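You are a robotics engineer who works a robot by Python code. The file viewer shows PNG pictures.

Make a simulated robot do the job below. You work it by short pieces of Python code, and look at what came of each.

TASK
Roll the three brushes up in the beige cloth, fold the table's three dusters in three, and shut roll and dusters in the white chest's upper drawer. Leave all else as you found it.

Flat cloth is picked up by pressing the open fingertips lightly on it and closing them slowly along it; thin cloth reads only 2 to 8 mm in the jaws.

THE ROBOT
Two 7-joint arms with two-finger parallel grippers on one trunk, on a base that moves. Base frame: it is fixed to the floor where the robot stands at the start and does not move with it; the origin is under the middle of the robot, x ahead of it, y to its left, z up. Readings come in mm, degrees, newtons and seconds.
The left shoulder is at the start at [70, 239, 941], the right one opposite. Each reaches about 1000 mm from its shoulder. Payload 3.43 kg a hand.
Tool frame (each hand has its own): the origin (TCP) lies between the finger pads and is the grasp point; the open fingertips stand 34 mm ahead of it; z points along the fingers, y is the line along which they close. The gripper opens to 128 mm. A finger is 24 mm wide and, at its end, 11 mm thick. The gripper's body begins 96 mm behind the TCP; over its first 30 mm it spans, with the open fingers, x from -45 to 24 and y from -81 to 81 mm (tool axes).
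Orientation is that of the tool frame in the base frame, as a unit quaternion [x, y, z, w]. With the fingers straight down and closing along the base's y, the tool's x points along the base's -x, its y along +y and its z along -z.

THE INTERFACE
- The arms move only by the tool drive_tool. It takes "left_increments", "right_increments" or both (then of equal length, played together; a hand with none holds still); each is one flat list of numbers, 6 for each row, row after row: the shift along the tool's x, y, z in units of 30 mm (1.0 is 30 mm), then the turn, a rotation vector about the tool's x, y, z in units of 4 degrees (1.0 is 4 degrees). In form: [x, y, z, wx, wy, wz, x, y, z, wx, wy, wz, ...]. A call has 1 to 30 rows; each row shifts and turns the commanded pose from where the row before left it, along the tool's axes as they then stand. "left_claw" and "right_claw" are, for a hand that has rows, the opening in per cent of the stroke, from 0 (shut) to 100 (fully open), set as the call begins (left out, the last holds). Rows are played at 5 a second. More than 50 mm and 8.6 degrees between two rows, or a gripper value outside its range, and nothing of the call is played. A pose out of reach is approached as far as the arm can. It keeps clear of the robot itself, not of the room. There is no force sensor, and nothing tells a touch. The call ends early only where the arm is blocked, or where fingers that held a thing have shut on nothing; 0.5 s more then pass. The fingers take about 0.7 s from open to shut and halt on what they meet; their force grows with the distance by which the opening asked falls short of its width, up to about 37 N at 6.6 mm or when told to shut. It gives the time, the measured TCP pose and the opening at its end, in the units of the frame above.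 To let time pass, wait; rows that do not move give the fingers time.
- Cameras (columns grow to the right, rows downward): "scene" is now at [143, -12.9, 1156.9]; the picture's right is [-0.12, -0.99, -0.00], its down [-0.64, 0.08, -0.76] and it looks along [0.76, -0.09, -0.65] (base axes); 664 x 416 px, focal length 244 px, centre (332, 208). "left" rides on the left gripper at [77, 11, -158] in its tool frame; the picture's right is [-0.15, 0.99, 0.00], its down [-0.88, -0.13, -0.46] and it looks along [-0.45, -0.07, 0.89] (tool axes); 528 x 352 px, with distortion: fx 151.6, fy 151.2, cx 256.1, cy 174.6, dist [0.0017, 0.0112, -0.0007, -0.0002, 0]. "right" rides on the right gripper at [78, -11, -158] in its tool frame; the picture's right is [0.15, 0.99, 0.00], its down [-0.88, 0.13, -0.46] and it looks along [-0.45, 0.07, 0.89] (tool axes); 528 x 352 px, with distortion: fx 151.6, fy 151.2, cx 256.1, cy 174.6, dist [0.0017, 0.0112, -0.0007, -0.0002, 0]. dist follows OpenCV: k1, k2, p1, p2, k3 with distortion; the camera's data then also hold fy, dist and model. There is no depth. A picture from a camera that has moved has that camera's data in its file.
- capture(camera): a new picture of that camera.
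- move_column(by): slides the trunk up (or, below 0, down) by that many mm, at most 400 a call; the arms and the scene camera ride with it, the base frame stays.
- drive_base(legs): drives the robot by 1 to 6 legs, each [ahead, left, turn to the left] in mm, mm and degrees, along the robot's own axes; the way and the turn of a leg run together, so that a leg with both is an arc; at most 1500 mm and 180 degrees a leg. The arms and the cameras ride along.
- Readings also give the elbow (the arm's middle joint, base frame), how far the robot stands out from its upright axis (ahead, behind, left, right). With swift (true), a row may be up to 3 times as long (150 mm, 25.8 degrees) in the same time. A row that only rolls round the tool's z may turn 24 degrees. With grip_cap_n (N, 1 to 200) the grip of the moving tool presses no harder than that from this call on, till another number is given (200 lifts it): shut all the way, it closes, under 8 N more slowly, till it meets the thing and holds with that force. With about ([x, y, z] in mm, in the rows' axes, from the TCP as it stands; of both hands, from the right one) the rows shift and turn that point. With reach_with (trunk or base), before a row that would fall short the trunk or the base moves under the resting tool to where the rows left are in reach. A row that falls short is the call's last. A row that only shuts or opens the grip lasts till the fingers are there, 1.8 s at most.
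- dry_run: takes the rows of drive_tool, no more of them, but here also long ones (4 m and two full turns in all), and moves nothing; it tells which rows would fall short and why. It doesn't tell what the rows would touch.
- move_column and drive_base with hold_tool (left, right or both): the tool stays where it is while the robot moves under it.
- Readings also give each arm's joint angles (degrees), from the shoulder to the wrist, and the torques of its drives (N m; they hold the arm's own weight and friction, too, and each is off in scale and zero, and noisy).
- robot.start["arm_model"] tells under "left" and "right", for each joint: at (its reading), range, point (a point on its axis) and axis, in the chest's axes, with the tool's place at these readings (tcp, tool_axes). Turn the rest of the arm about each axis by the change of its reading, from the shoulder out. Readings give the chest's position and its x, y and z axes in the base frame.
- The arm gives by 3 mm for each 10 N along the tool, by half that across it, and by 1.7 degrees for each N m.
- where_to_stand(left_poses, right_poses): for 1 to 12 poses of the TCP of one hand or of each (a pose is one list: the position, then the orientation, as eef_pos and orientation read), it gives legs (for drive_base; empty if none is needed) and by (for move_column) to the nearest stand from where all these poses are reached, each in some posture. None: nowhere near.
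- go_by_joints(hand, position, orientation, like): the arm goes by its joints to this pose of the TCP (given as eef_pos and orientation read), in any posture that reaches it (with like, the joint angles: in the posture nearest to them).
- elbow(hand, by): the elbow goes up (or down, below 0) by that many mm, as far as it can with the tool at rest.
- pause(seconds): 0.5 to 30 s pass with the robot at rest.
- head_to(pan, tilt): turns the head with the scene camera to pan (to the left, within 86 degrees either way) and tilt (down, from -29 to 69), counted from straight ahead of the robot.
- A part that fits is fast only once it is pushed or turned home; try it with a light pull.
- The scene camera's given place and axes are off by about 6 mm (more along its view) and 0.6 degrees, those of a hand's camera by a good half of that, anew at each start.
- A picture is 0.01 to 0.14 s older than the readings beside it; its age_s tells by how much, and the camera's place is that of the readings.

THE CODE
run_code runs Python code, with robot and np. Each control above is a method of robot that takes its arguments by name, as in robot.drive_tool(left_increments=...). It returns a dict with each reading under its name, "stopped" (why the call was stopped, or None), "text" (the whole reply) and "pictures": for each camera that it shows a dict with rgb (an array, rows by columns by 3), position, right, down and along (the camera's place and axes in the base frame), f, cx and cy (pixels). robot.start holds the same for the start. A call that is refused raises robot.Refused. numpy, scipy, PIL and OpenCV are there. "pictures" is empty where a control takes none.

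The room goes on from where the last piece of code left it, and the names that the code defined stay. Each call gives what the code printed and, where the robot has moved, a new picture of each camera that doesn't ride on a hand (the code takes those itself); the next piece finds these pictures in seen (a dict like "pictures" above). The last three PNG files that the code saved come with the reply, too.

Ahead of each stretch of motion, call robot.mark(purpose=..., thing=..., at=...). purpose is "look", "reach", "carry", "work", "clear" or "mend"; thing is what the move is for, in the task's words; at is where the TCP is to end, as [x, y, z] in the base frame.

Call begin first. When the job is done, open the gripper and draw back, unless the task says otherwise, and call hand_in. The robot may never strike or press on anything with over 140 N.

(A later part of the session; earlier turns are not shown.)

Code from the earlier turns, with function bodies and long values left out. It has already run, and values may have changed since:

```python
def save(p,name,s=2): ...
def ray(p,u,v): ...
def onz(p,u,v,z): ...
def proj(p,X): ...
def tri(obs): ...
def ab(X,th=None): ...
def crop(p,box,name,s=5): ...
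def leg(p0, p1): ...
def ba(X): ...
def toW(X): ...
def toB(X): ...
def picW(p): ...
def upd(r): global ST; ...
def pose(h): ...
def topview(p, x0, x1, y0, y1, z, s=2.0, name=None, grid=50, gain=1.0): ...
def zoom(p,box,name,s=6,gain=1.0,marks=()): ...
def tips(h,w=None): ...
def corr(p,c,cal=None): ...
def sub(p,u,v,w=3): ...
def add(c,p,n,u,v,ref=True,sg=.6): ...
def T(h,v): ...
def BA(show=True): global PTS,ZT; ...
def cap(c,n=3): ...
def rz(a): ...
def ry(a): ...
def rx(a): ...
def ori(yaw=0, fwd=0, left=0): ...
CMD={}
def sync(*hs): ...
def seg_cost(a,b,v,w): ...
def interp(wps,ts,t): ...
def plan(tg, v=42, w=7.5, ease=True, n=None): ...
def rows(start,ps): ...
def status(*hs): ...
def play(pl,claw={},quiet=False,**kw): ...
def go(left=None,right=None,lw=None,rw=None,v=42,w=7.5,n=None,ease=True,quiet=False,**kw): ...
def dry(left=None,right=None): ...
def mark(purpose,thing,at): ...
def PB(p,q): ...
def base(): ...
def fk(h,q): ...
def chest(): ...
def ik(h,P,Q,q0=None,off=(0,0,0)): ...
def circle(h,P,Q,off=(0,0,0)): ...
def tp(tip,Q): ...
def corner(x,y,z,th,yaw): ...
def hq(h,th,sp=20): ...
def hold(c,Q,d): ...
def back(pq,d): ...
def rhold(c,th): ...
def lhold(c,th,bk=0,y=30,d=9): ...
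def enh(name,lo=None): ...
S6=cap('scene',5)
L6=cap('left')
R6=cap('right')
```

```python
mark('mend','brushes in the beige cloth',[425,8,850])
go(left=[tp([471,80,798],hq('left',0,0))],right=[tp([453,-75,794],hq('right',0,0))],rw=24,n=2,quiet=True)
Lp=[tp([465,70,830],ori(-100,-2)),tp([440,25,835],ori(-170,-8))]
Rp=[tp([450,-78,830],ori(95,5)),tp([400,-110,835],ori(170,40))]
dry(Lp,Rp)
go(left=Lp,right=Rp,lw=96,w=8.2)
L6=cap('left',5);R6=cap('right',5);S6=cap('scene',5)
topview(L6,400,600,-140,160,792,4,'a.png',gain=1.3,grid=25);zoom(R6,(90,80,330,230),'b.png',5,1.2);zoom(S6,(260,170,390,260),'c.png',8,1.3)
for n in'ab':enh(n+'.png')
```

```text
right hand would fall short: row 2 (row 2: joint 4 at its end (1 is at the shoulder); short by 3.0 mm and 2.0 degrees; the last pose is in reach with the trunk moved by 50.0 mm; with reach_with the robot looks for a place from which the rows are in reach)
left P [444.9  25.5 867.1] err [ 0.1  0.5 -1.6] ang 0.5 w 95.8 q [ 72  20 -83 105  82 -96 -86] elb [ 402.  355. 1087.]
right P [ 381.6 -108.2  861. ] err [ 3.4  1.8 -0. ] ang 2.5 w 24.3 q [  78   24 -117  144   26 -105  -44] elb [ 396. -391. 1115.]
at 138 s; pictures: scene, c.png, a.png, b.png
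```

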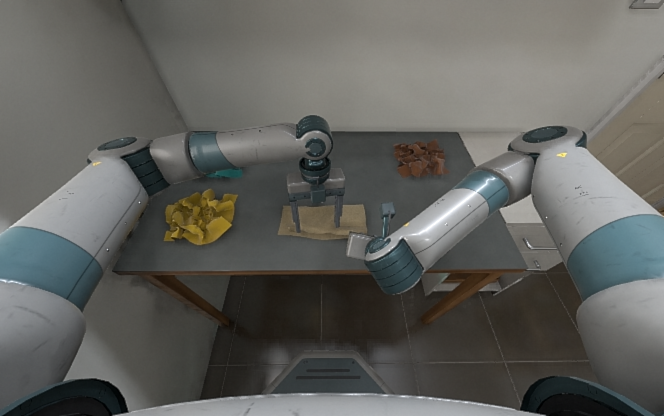

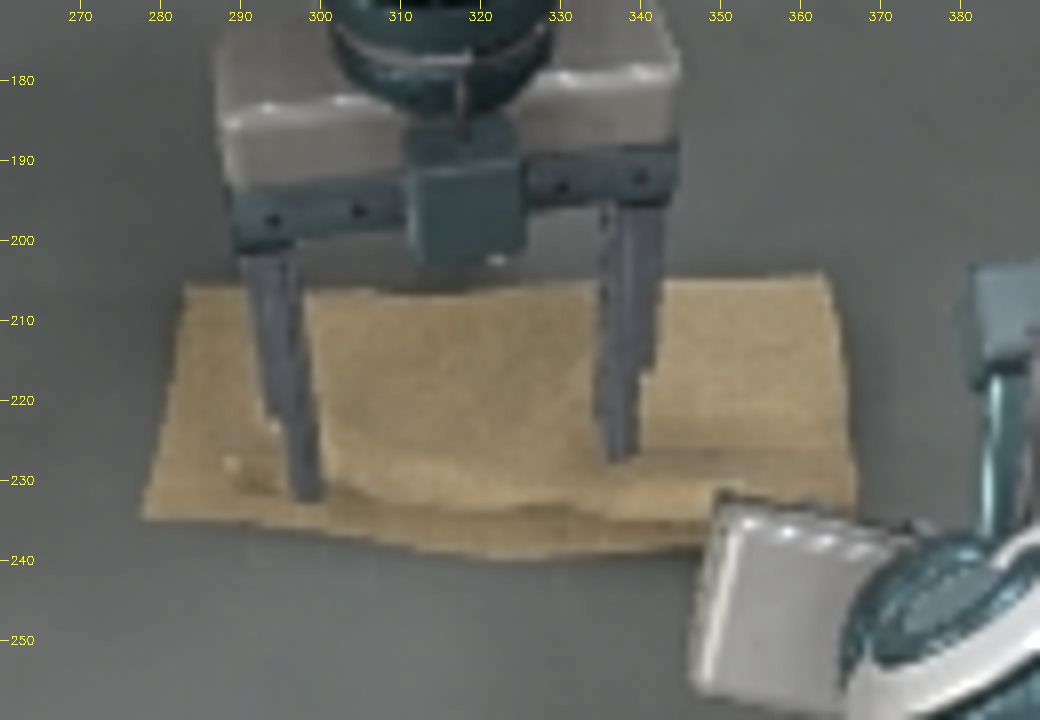

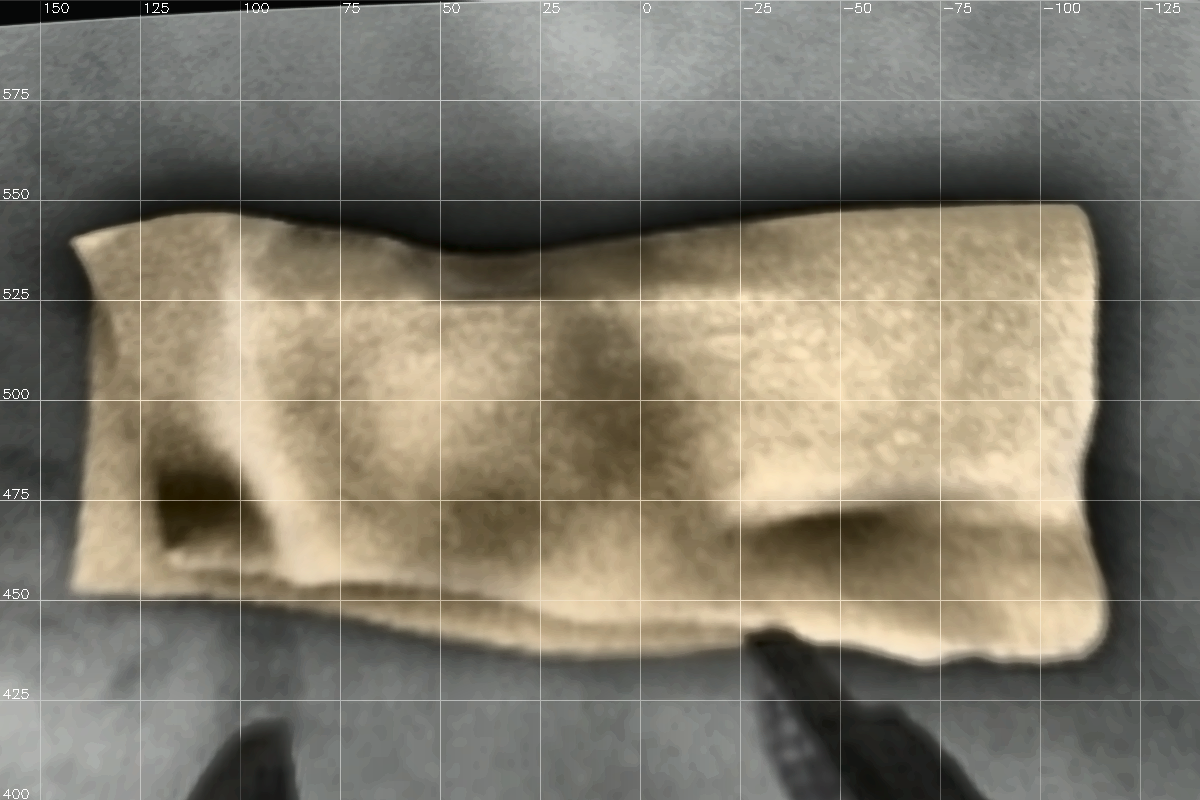

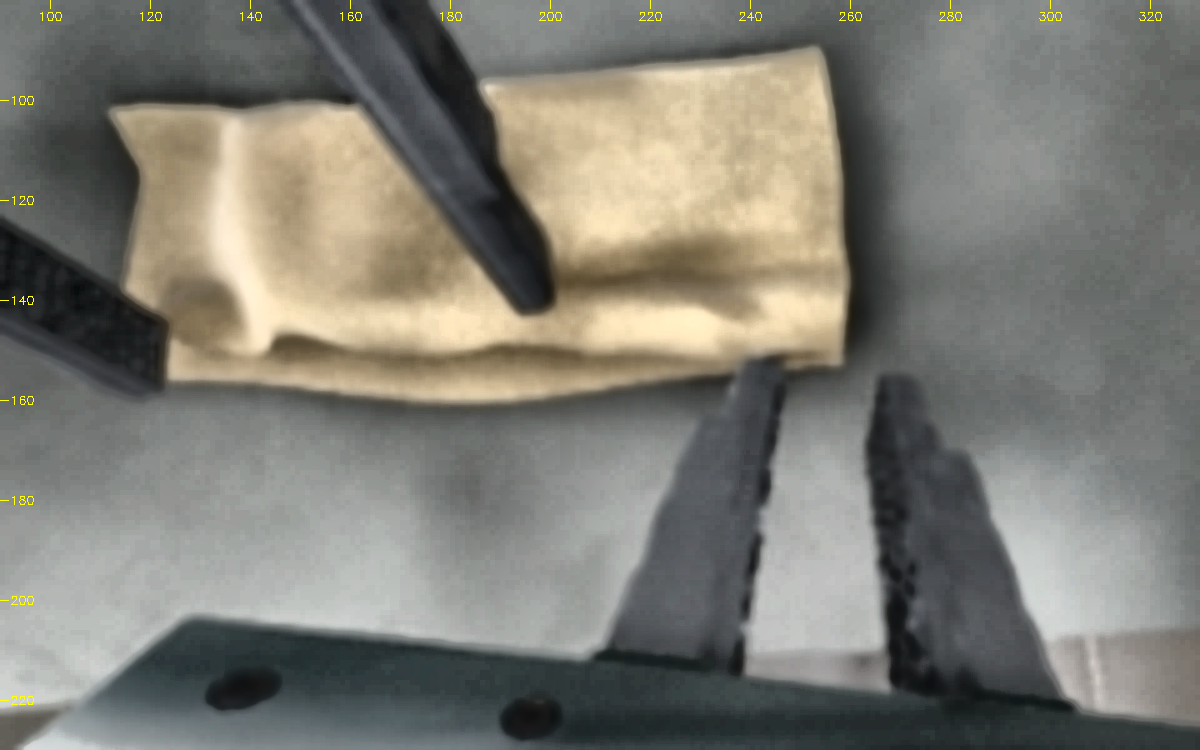

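```python
sync()
mark('mend','brushes in the beige cloth',[470,10,821])
go(left=[tp([428,12,812],ori(-180,-8)),tp([427,10,786.5],ori(-180,-8))],right=[corner(385,-70,815,50,180),corner(395,-5,805,50,180)],rw=0,v=30,grip_cap_n=20)
go(right=[corner(425,8,795,50,180),corner(437,10,786,50,180),corner(438,10,779,50,180)],v=20)
go(left=[tp([468,10,786.5],ori(-180,-8))],v=10)
L6=cap('left',5);R6=cap('right',5);S6=cap('scene',5)
topview(L6,400,620,-140,160,792,4,'a.png',gain=1.3,grid=25);zoom(R6,(130,60,400,230),'b.png',5,1.2);zoom(S6,(260,170,390,260),'c.png',8,1.3)
for n in'ab':enh(n+'.png')
```

```text
left P [431.8   9.8 820.8] err [ 0.  -0.2  0.6] ang 0.4 w 95.8 q [ 68  19 -87 104  77 -92 -96] elb [ 396.  342. 1061.]
right P [376.2  -4.7 836. ] err [-0.5  0.3 -0. ] ang 0.2 w 0.0 q [  75    3 -124  133   20 -115  -46] elb [ 415. -240. 1082.]
right P [418.9  10.2 811.8] err [-0.8  0.2  1.8] ang 0.3 w 0.0 q [  76    4 -124  125   19 -106  -49] elb [ 416. -247. 1088.]
left P [472.8   9.5 821.5] err [ 0.  -0.5  1.3] ang 0.4 w 95.7 q [  70   17  -86   96   78  -91 -102] elb [ 402.  334. 1069.]
at 143 s; pictures: scene, c.png, a.png, b.png
```

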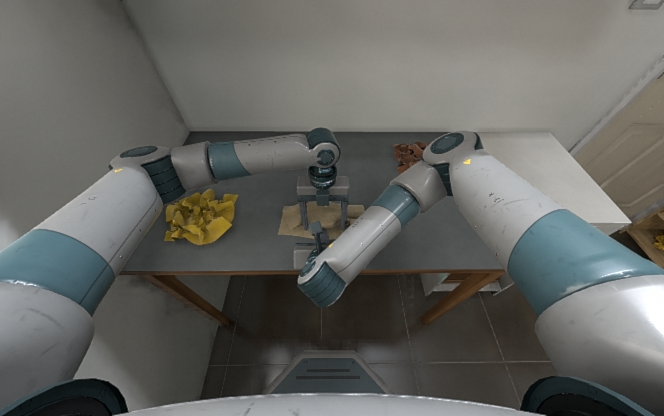

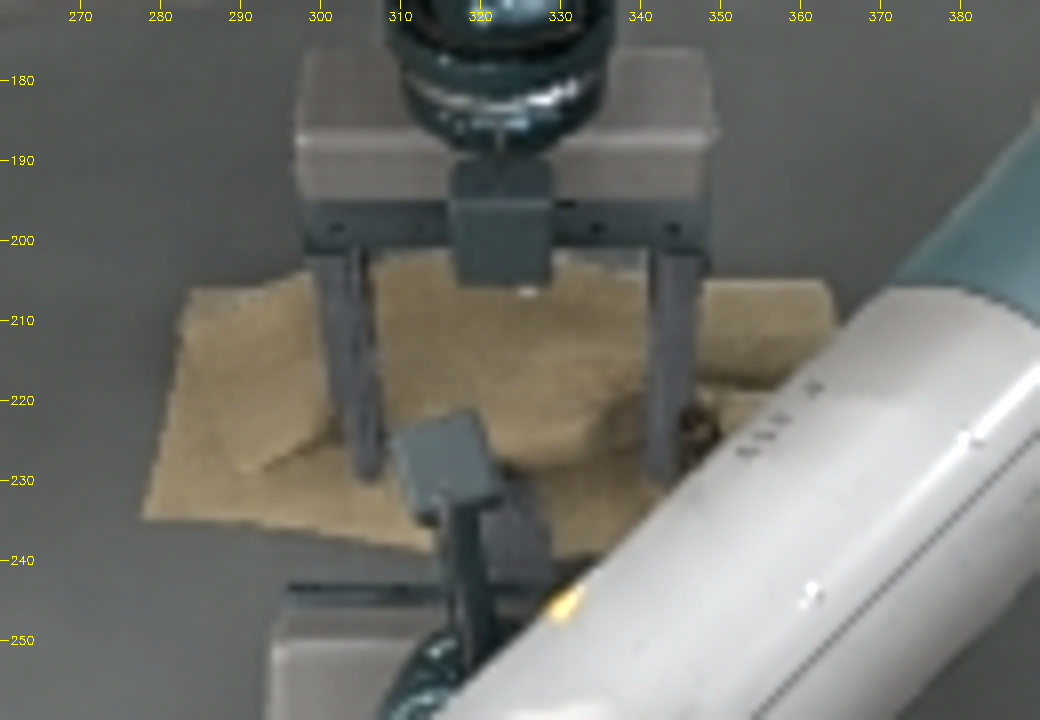

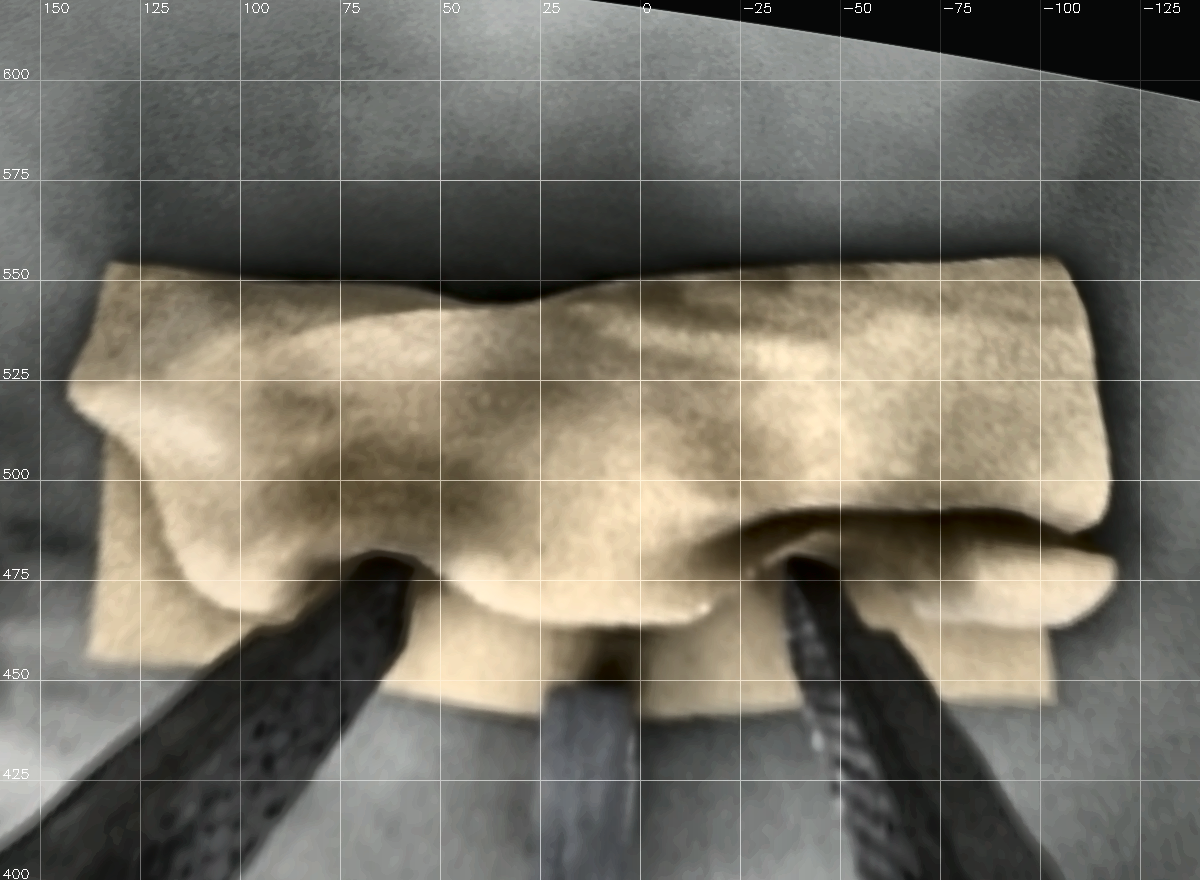

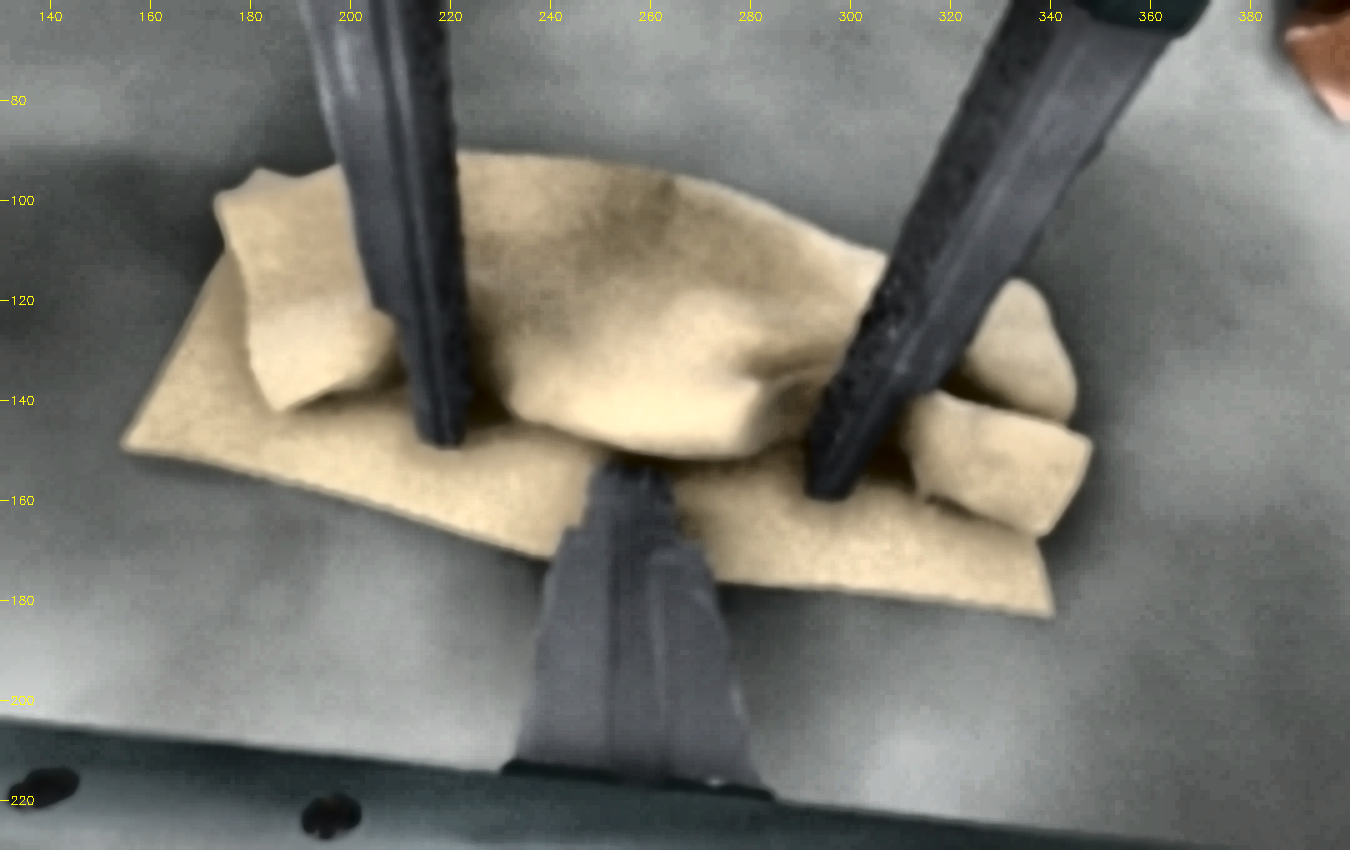

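```python
go(left=[tp([508,10,786.5],ori(-180,-8))],v=10)
L6=cap('left',5);R6=cap('right',5);S6=cap('scene',5)
topview(L6,400,620,-140,160,792,4,'a.png',gain=1.3,grid=25);zoom(R6,(130,50,400,220),'b.png',5,1.2);zoom(S6,(260,170,390,260),'c.png',8,1.3)
for n in'ab':enh(n+'.png')
```

```text
left P [512.4   9.2 821.7] err [-0.3 -0.8  1.5] ang 0.5 w 95.7 q [  71   16  -86   88   79  -90 -108] elb [ 408.  320. 1078.]
at 145 s; pictures: scene, c.png, a.png, b.png
```

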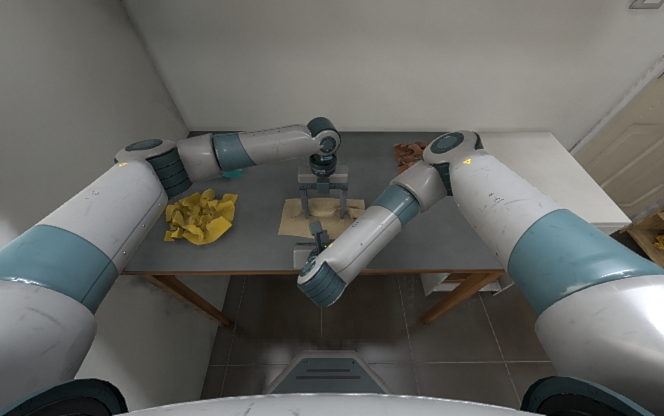

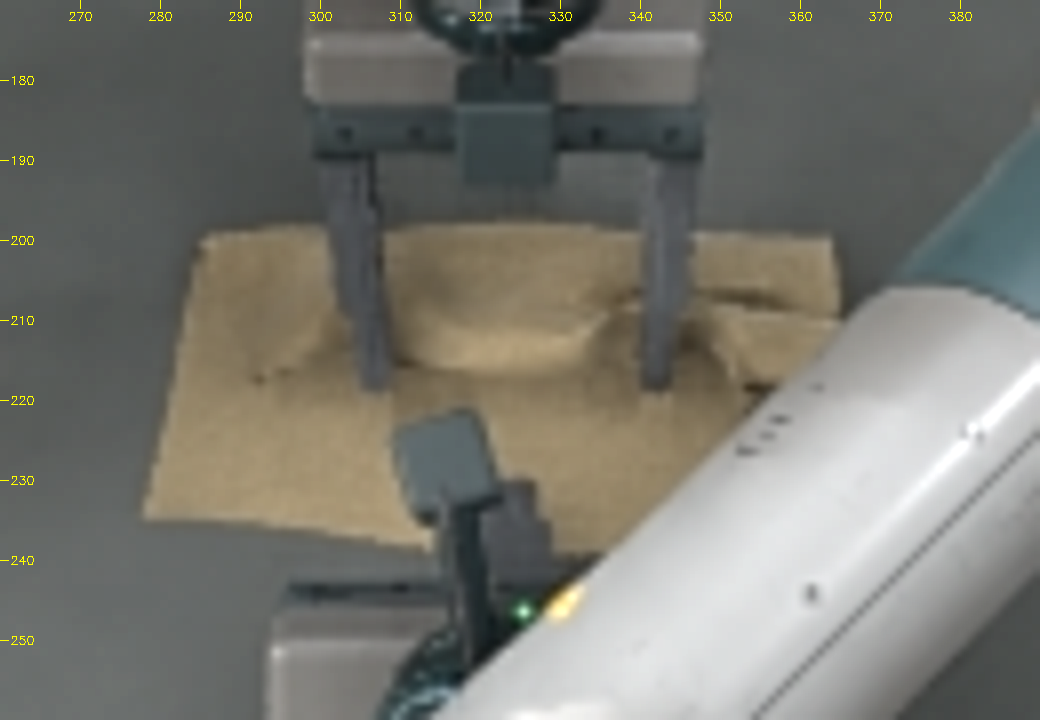

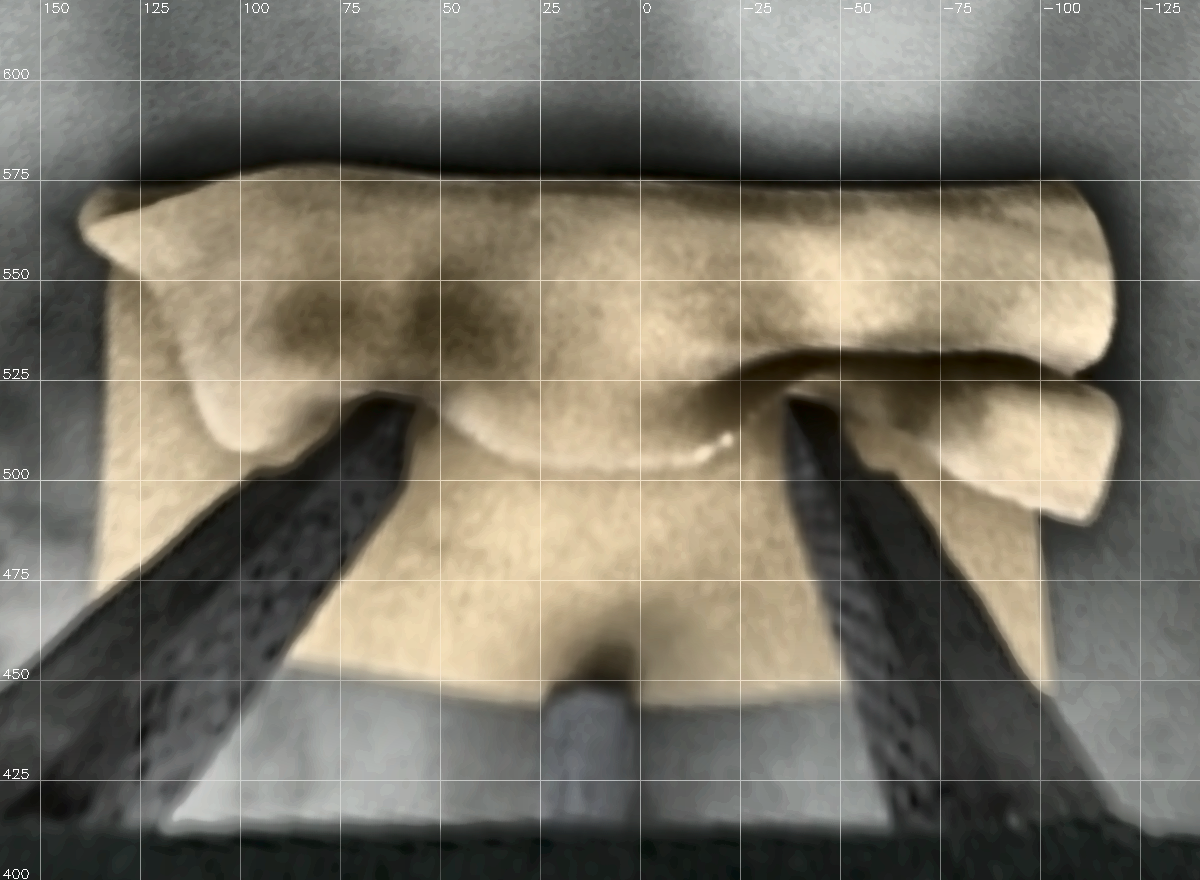

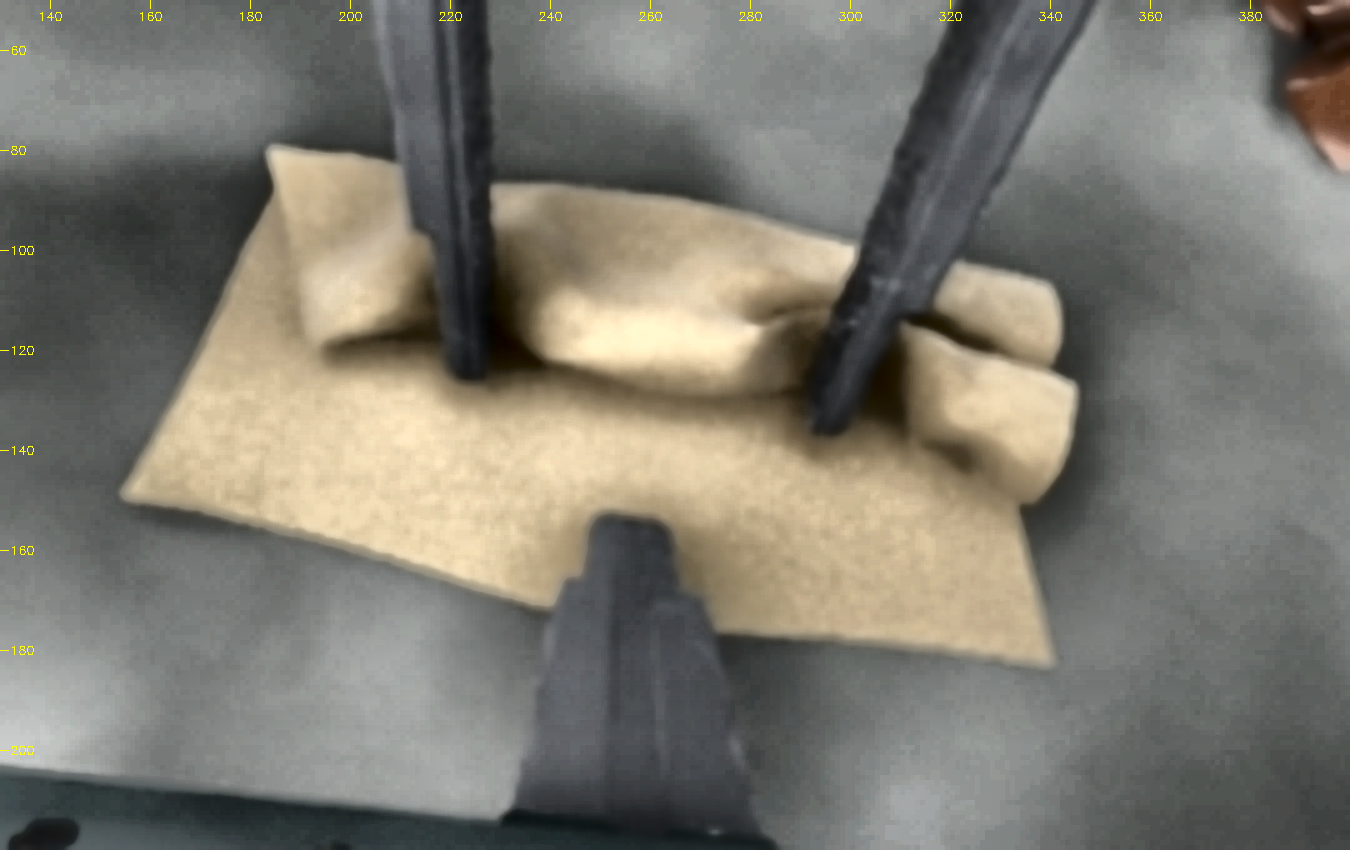

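```python
mark('mend','beige cloth, top layer',[515,106,850])
Lp=[tp([497,12,800],ori(-180,-6)),tp([497,40,838],ori(-150,-3)),tp([514,106,830],ori(-90,0))]
Rp=[corner(430,5,795,50,180),corner(440,-60,828,33,150),tp([503,-104,830],ori(90,0))]
dry(Lp,Rp)
go(left=Lp,right=Rp,lw=46,rw=46,w=8.2)
L6=cap('left',5);R6=cap('right',5);S6=cap('scene',5)
topview(L6,420,620,-140,160,792,4,'a.png',gain=1.3,grid=25);topview(R6,420,620,-140,160,792,4,'b.png',gain=1.1,grid=25);zoom(S6,(260,170,390,260),'c.png',8,1.3)
for n in'ab':enh(n+'.png')
```

```text
every row is in reach
left P [515.  105.8 865. ] err [ 1.  -0.2  1. ] ang 0.3 w 45.8 q [ 69  29 -77 104  72 -96 -18] elb [ 375.  416. 1076.]
right P [ 502.3 -104.5  864.4] err [-0.7 -0.5  0.4] ang 0.1 w 46.4 q [ 71  28 -81 105  74 -94 -16] elb [ 376. -420. 1088.]
at 149 s; pictures: scene, c.png, a.png, b.png
```

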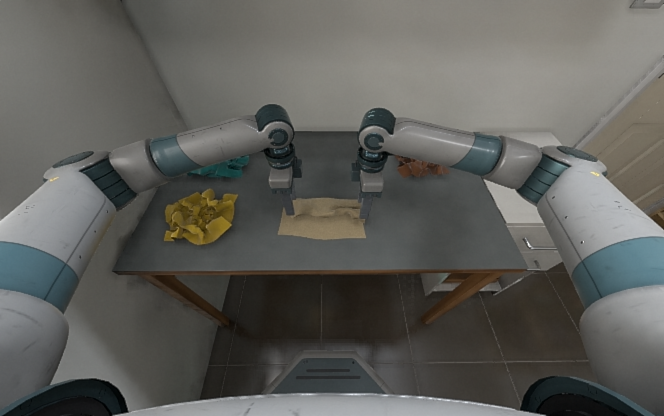

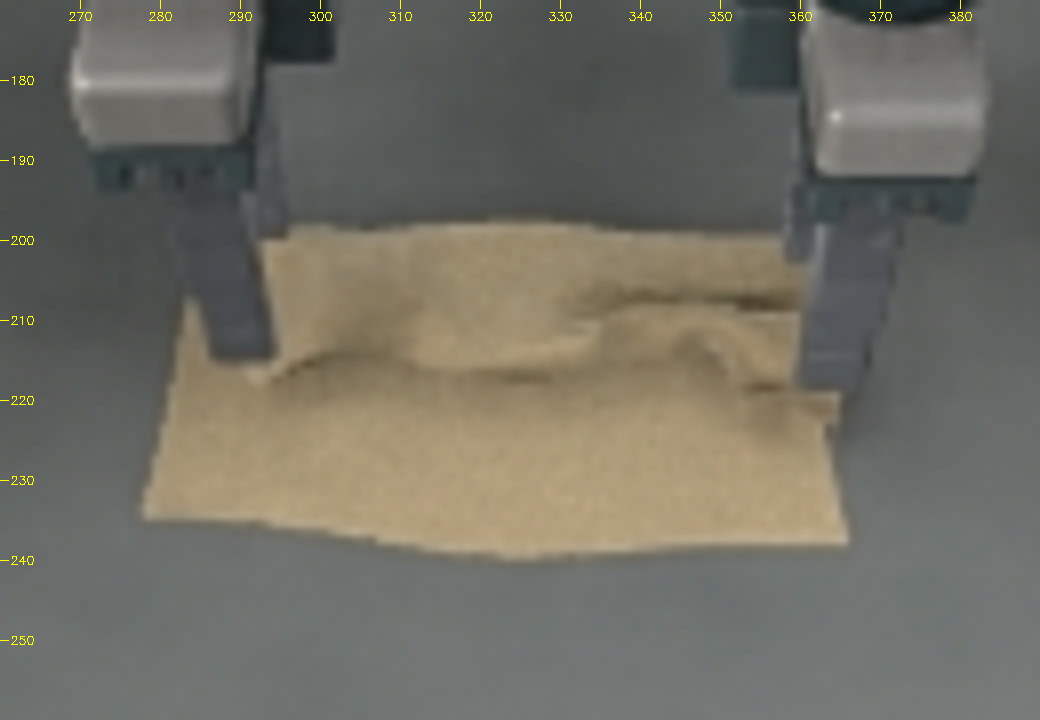

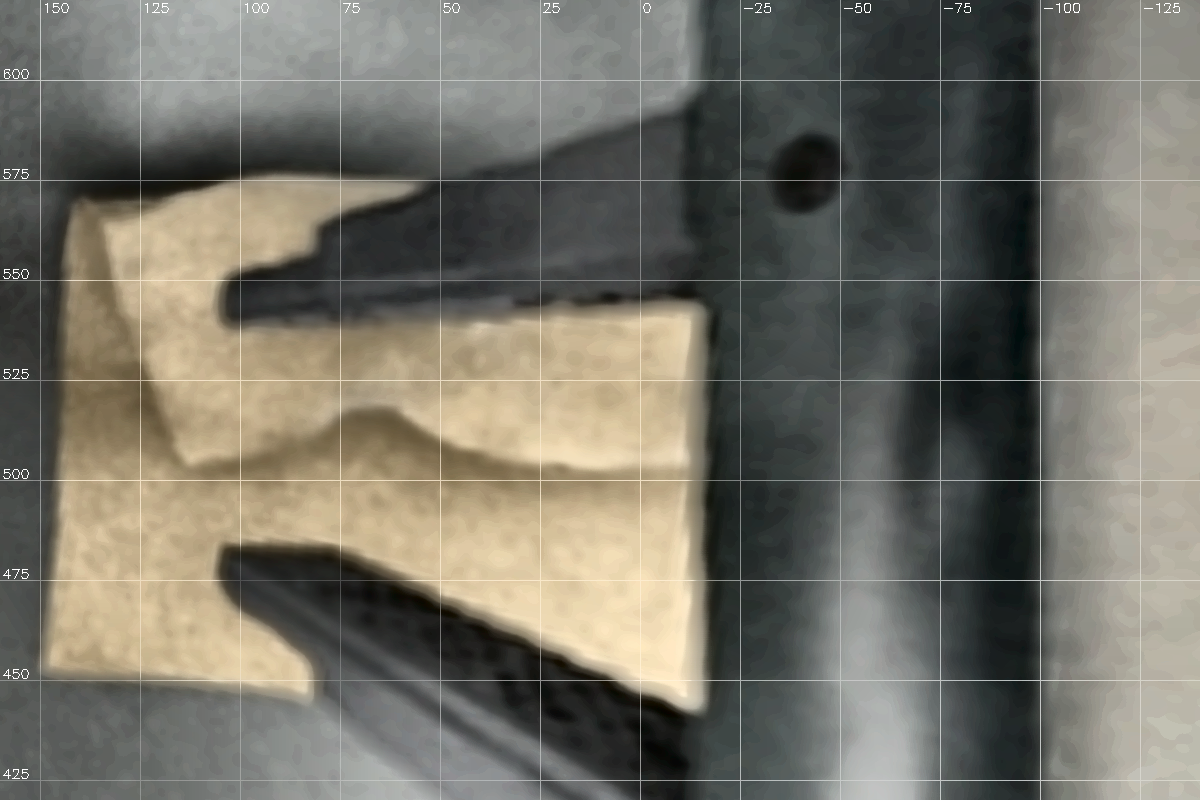

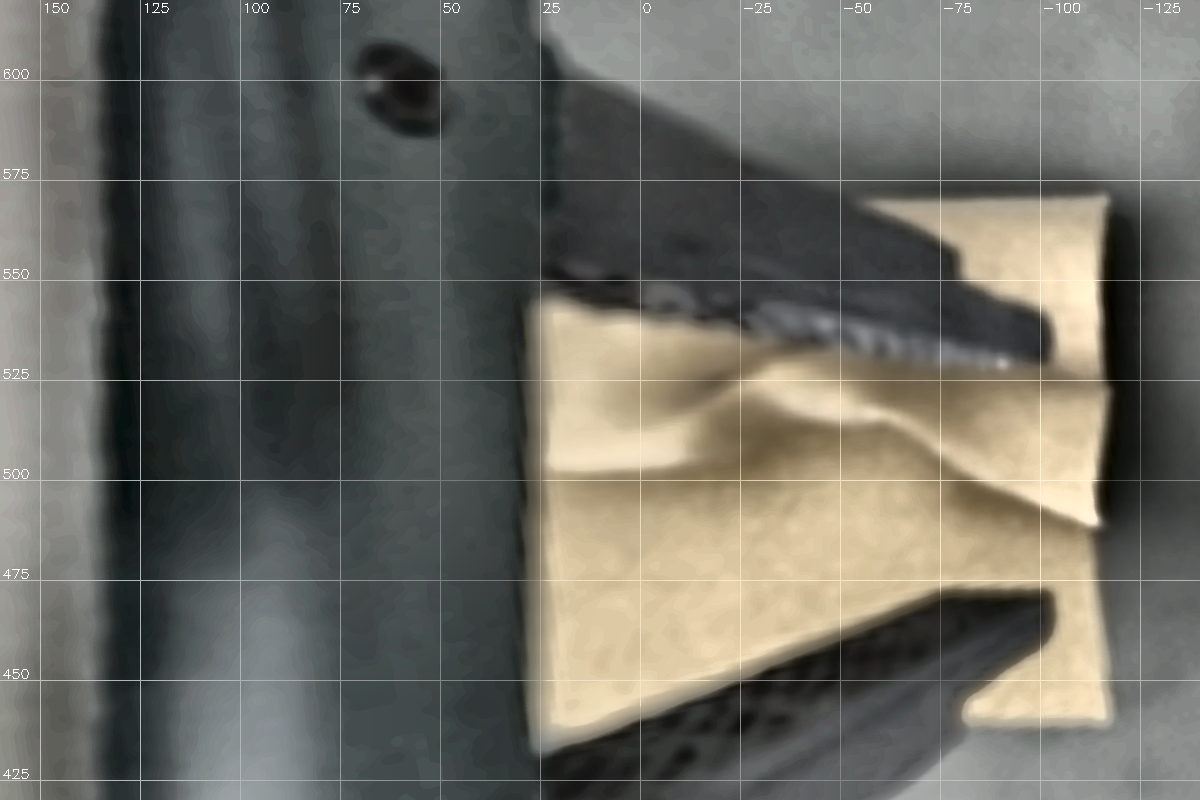

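```python
go(left=[tp([514,109,786],ori(-90,0))],right=[tp([505,-106,786],ori(90,0))],v=18)
if max(pose(h)[0][2]-CMD[h][0][2] for h in CMD)<3.5:
    go(lw=0,rw=0,grip_cap_n=20)
L6=cap('left');R6=cap('right')
zoom(L6,(150,80,370,220),'a.png',5,1.5);zoom(R6,(150,80,370,220),'b.png',5,1.2)
```

```text
left P [515.1 108.6 822.7] err [ 1.1 -0.4  2.7] ang 0.5 w 45.8 q [ 65  29 -79 102  68 -93 -20] elb [ 366.  416. 1055.]
right P [ 504.7 -106.5  822.7] err [-0.3 -0.5  2.7] ang 0.5 w 46.4 q [ 68  28 -82 103  70 -91 -18] elb [ 368. -418. 1066.]
left P [514.4 108.9 822.6] err [ 0.4 -0.1  2.6] ang 0.4 w 1.9 q [ 65  29 -78 102  69 -93 -20] elb [ 366.  416. 1054.]
right P [ 504.4 -106.2  821. ] err [-0.6 -0.2  1. ] ang 0.3 w 2.2 q [ 68  28 -82 103  70 -91 -18] elb [ 368. -418. 1065.]
at 153 s; pictures: scene, a.png, b.png
```

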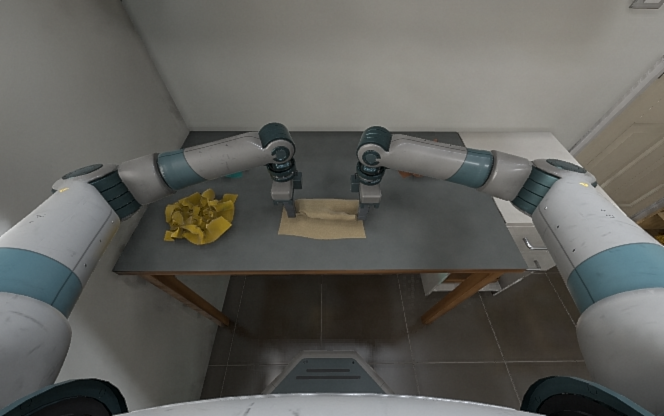

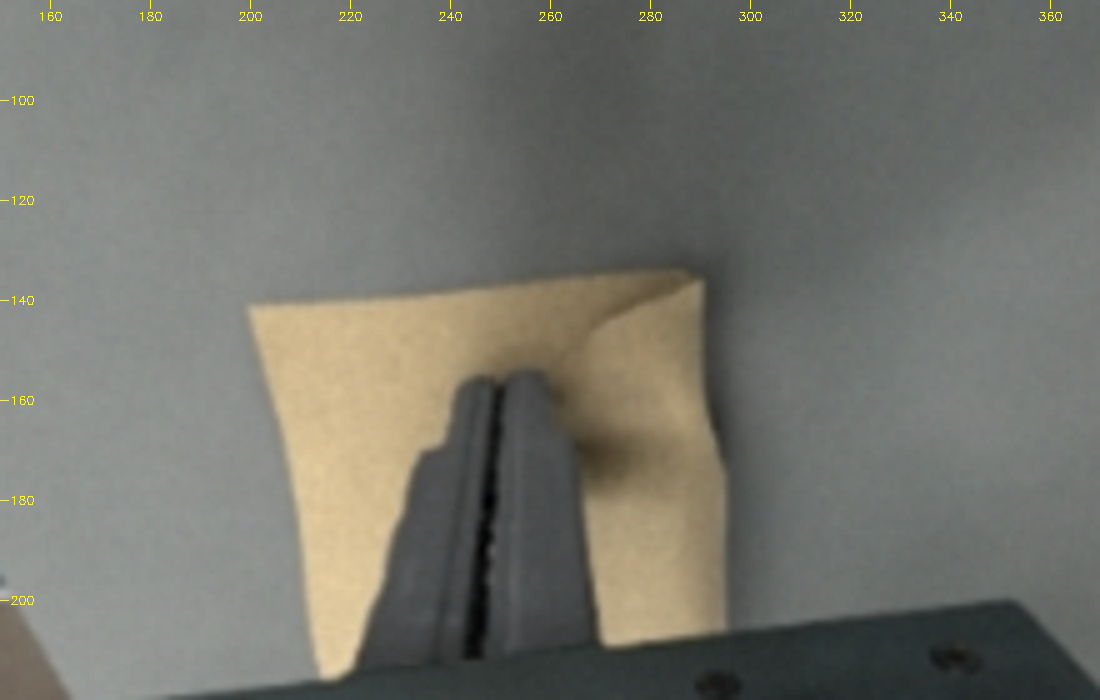

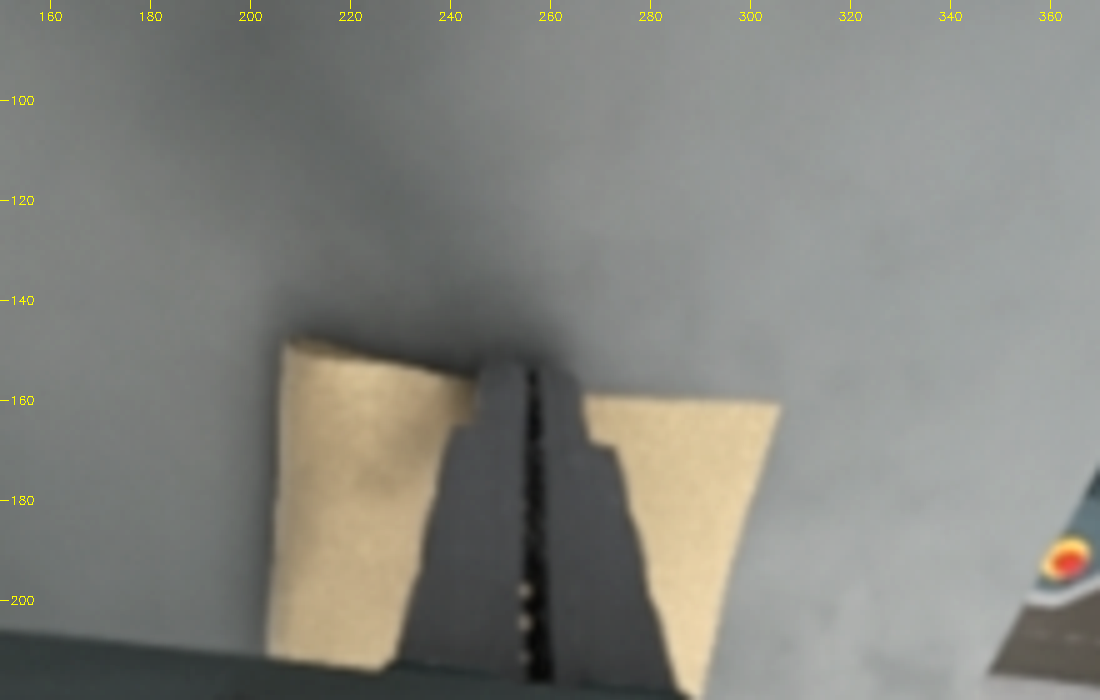

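```python
mark('mend','beige cloth, top layer',[575,106,885])
go(left=[tp([520,108,818],ori(-90,0)),tp([545,107,843],ori(-90,0)),tp([580,107,850],ori(-90,0))],right=[tp([512,-105,818],ori(90,0)),tp([540,-104,846],ori(90,0)),tp([580,-104,856],ori(90,0))],v=15)
L6=cap('left');R6=cap('right');S6=cap('scene')
zoom(L6,(130,80,350,220),'a.png',5,1.5);zoom(R6,(170,80,390,220),'b.png',5,1.2);zoom(S6,(260,160,390,250),'c.png',8,1.3)
```

```text
left P [580.3 107.  885.5] err [ 0.3 -0.   1.5] ang 0.5 w 1.9 q [ 72  26 -75  91  73 -96 -27] elb [ 392.  392. 1095.]
right P [ 579.5 -103.9  890.7] err [-0.5  0.1  0.7] ang 0.1 w 2.2 q [ 75  24 -80  90  76 -94 -26] elb [ 396. -391. 1114.]
at 155 s; pictures: scene, a.png, b.png, c.png
```

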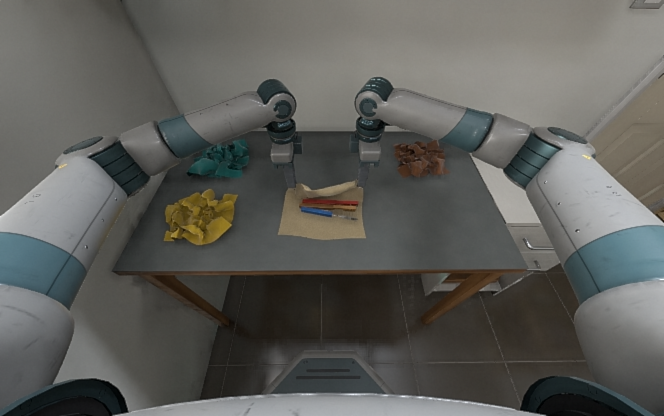

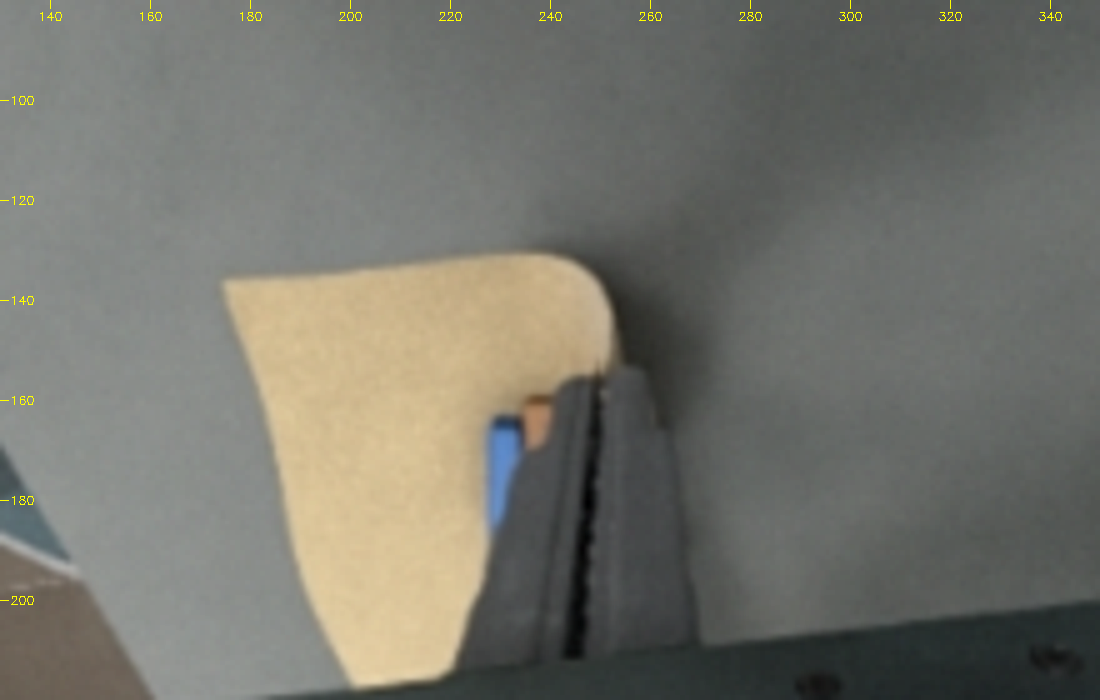

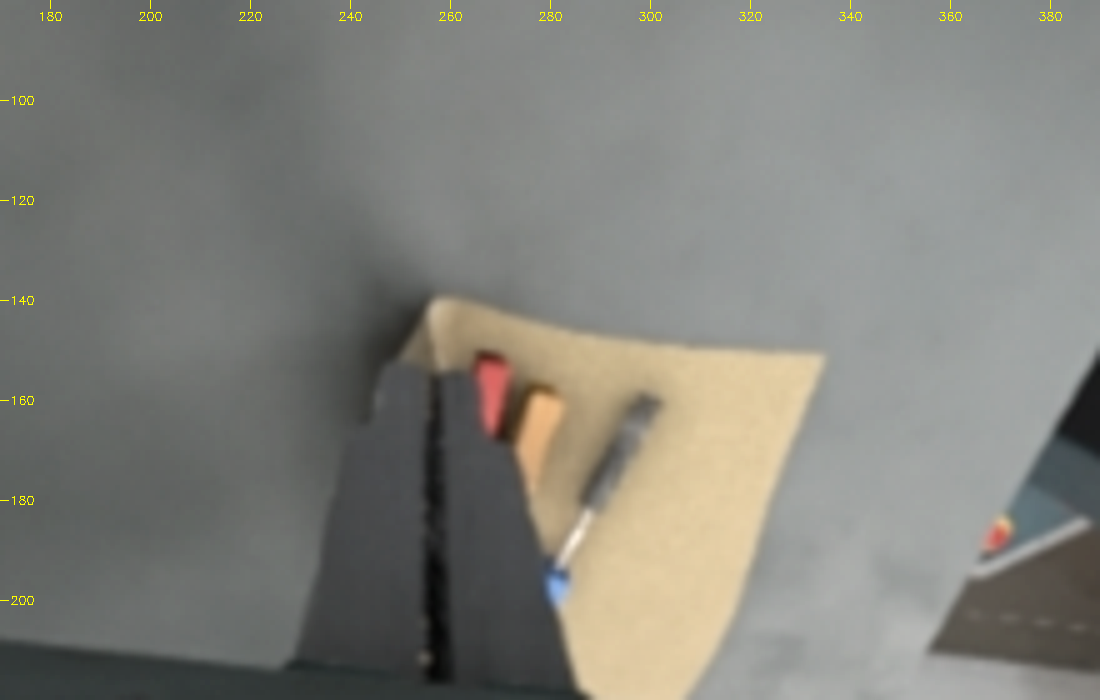

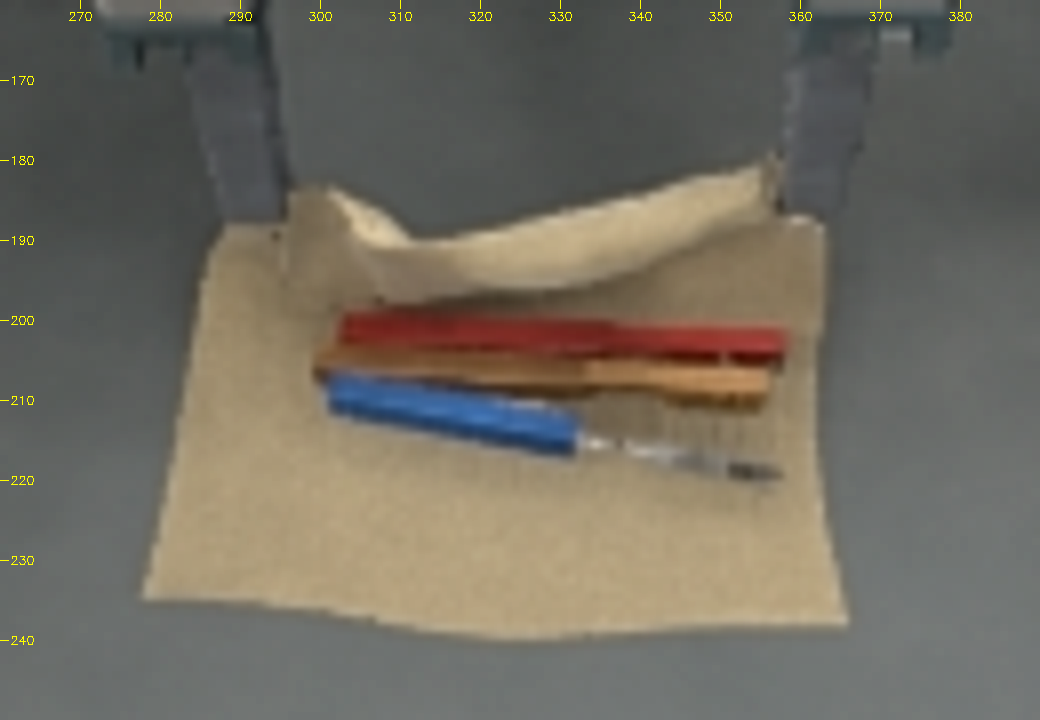

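```python
go(left=[tp([618,108,835],ori(-90,-8)),tp([646,109,800],ori(-90,-15))],right=[tp([620,-104,840],ori(90,-8)),tp([652,-105,800],ori(90,-15))],v=22,quiet=True)
mark('clear','beige cloth',[660,110,880])
go(lw=40,rw=40,quiet=True,grip_cap_n=200)
go(left=[tp([664,110,815],ori(-90,-12)),tp([660,110,850],ori(-90,-5))],right=[tp([670,-106,815],ori(90,-12)),tp([665,-110,850],ori(90,-5))],v=25)
L6=cap('left');R6=cap('right');S6=cap('scene')
topview(L6,420,740,-140,180,788,3,'a.png',gain=1.3,grid=25);topview(R6,420,740,-160,160,788,3,'b.png',gain=1.1,grid=25);zoom(S6,(260,160,390,250),'c.png',8,1.3)
```

```text
left P [662.9 109.8 885.6] err [-0.1 -0.2  1.7] ang 0.3 w 39.9 q [ 76  17 -76  64  77 -96 -44] elb [ 418.  328. 1119.]
right P [ 666.7 -109.7  884.7] err [-1.3  0.3  0.8] ang 0.2 w 40.4 q [ 78  15 -80  61  80 -93 -45] elb [ 419. -325. 1131.]
at 160 s; pictures: scene, a.png, b.png, c.png
```

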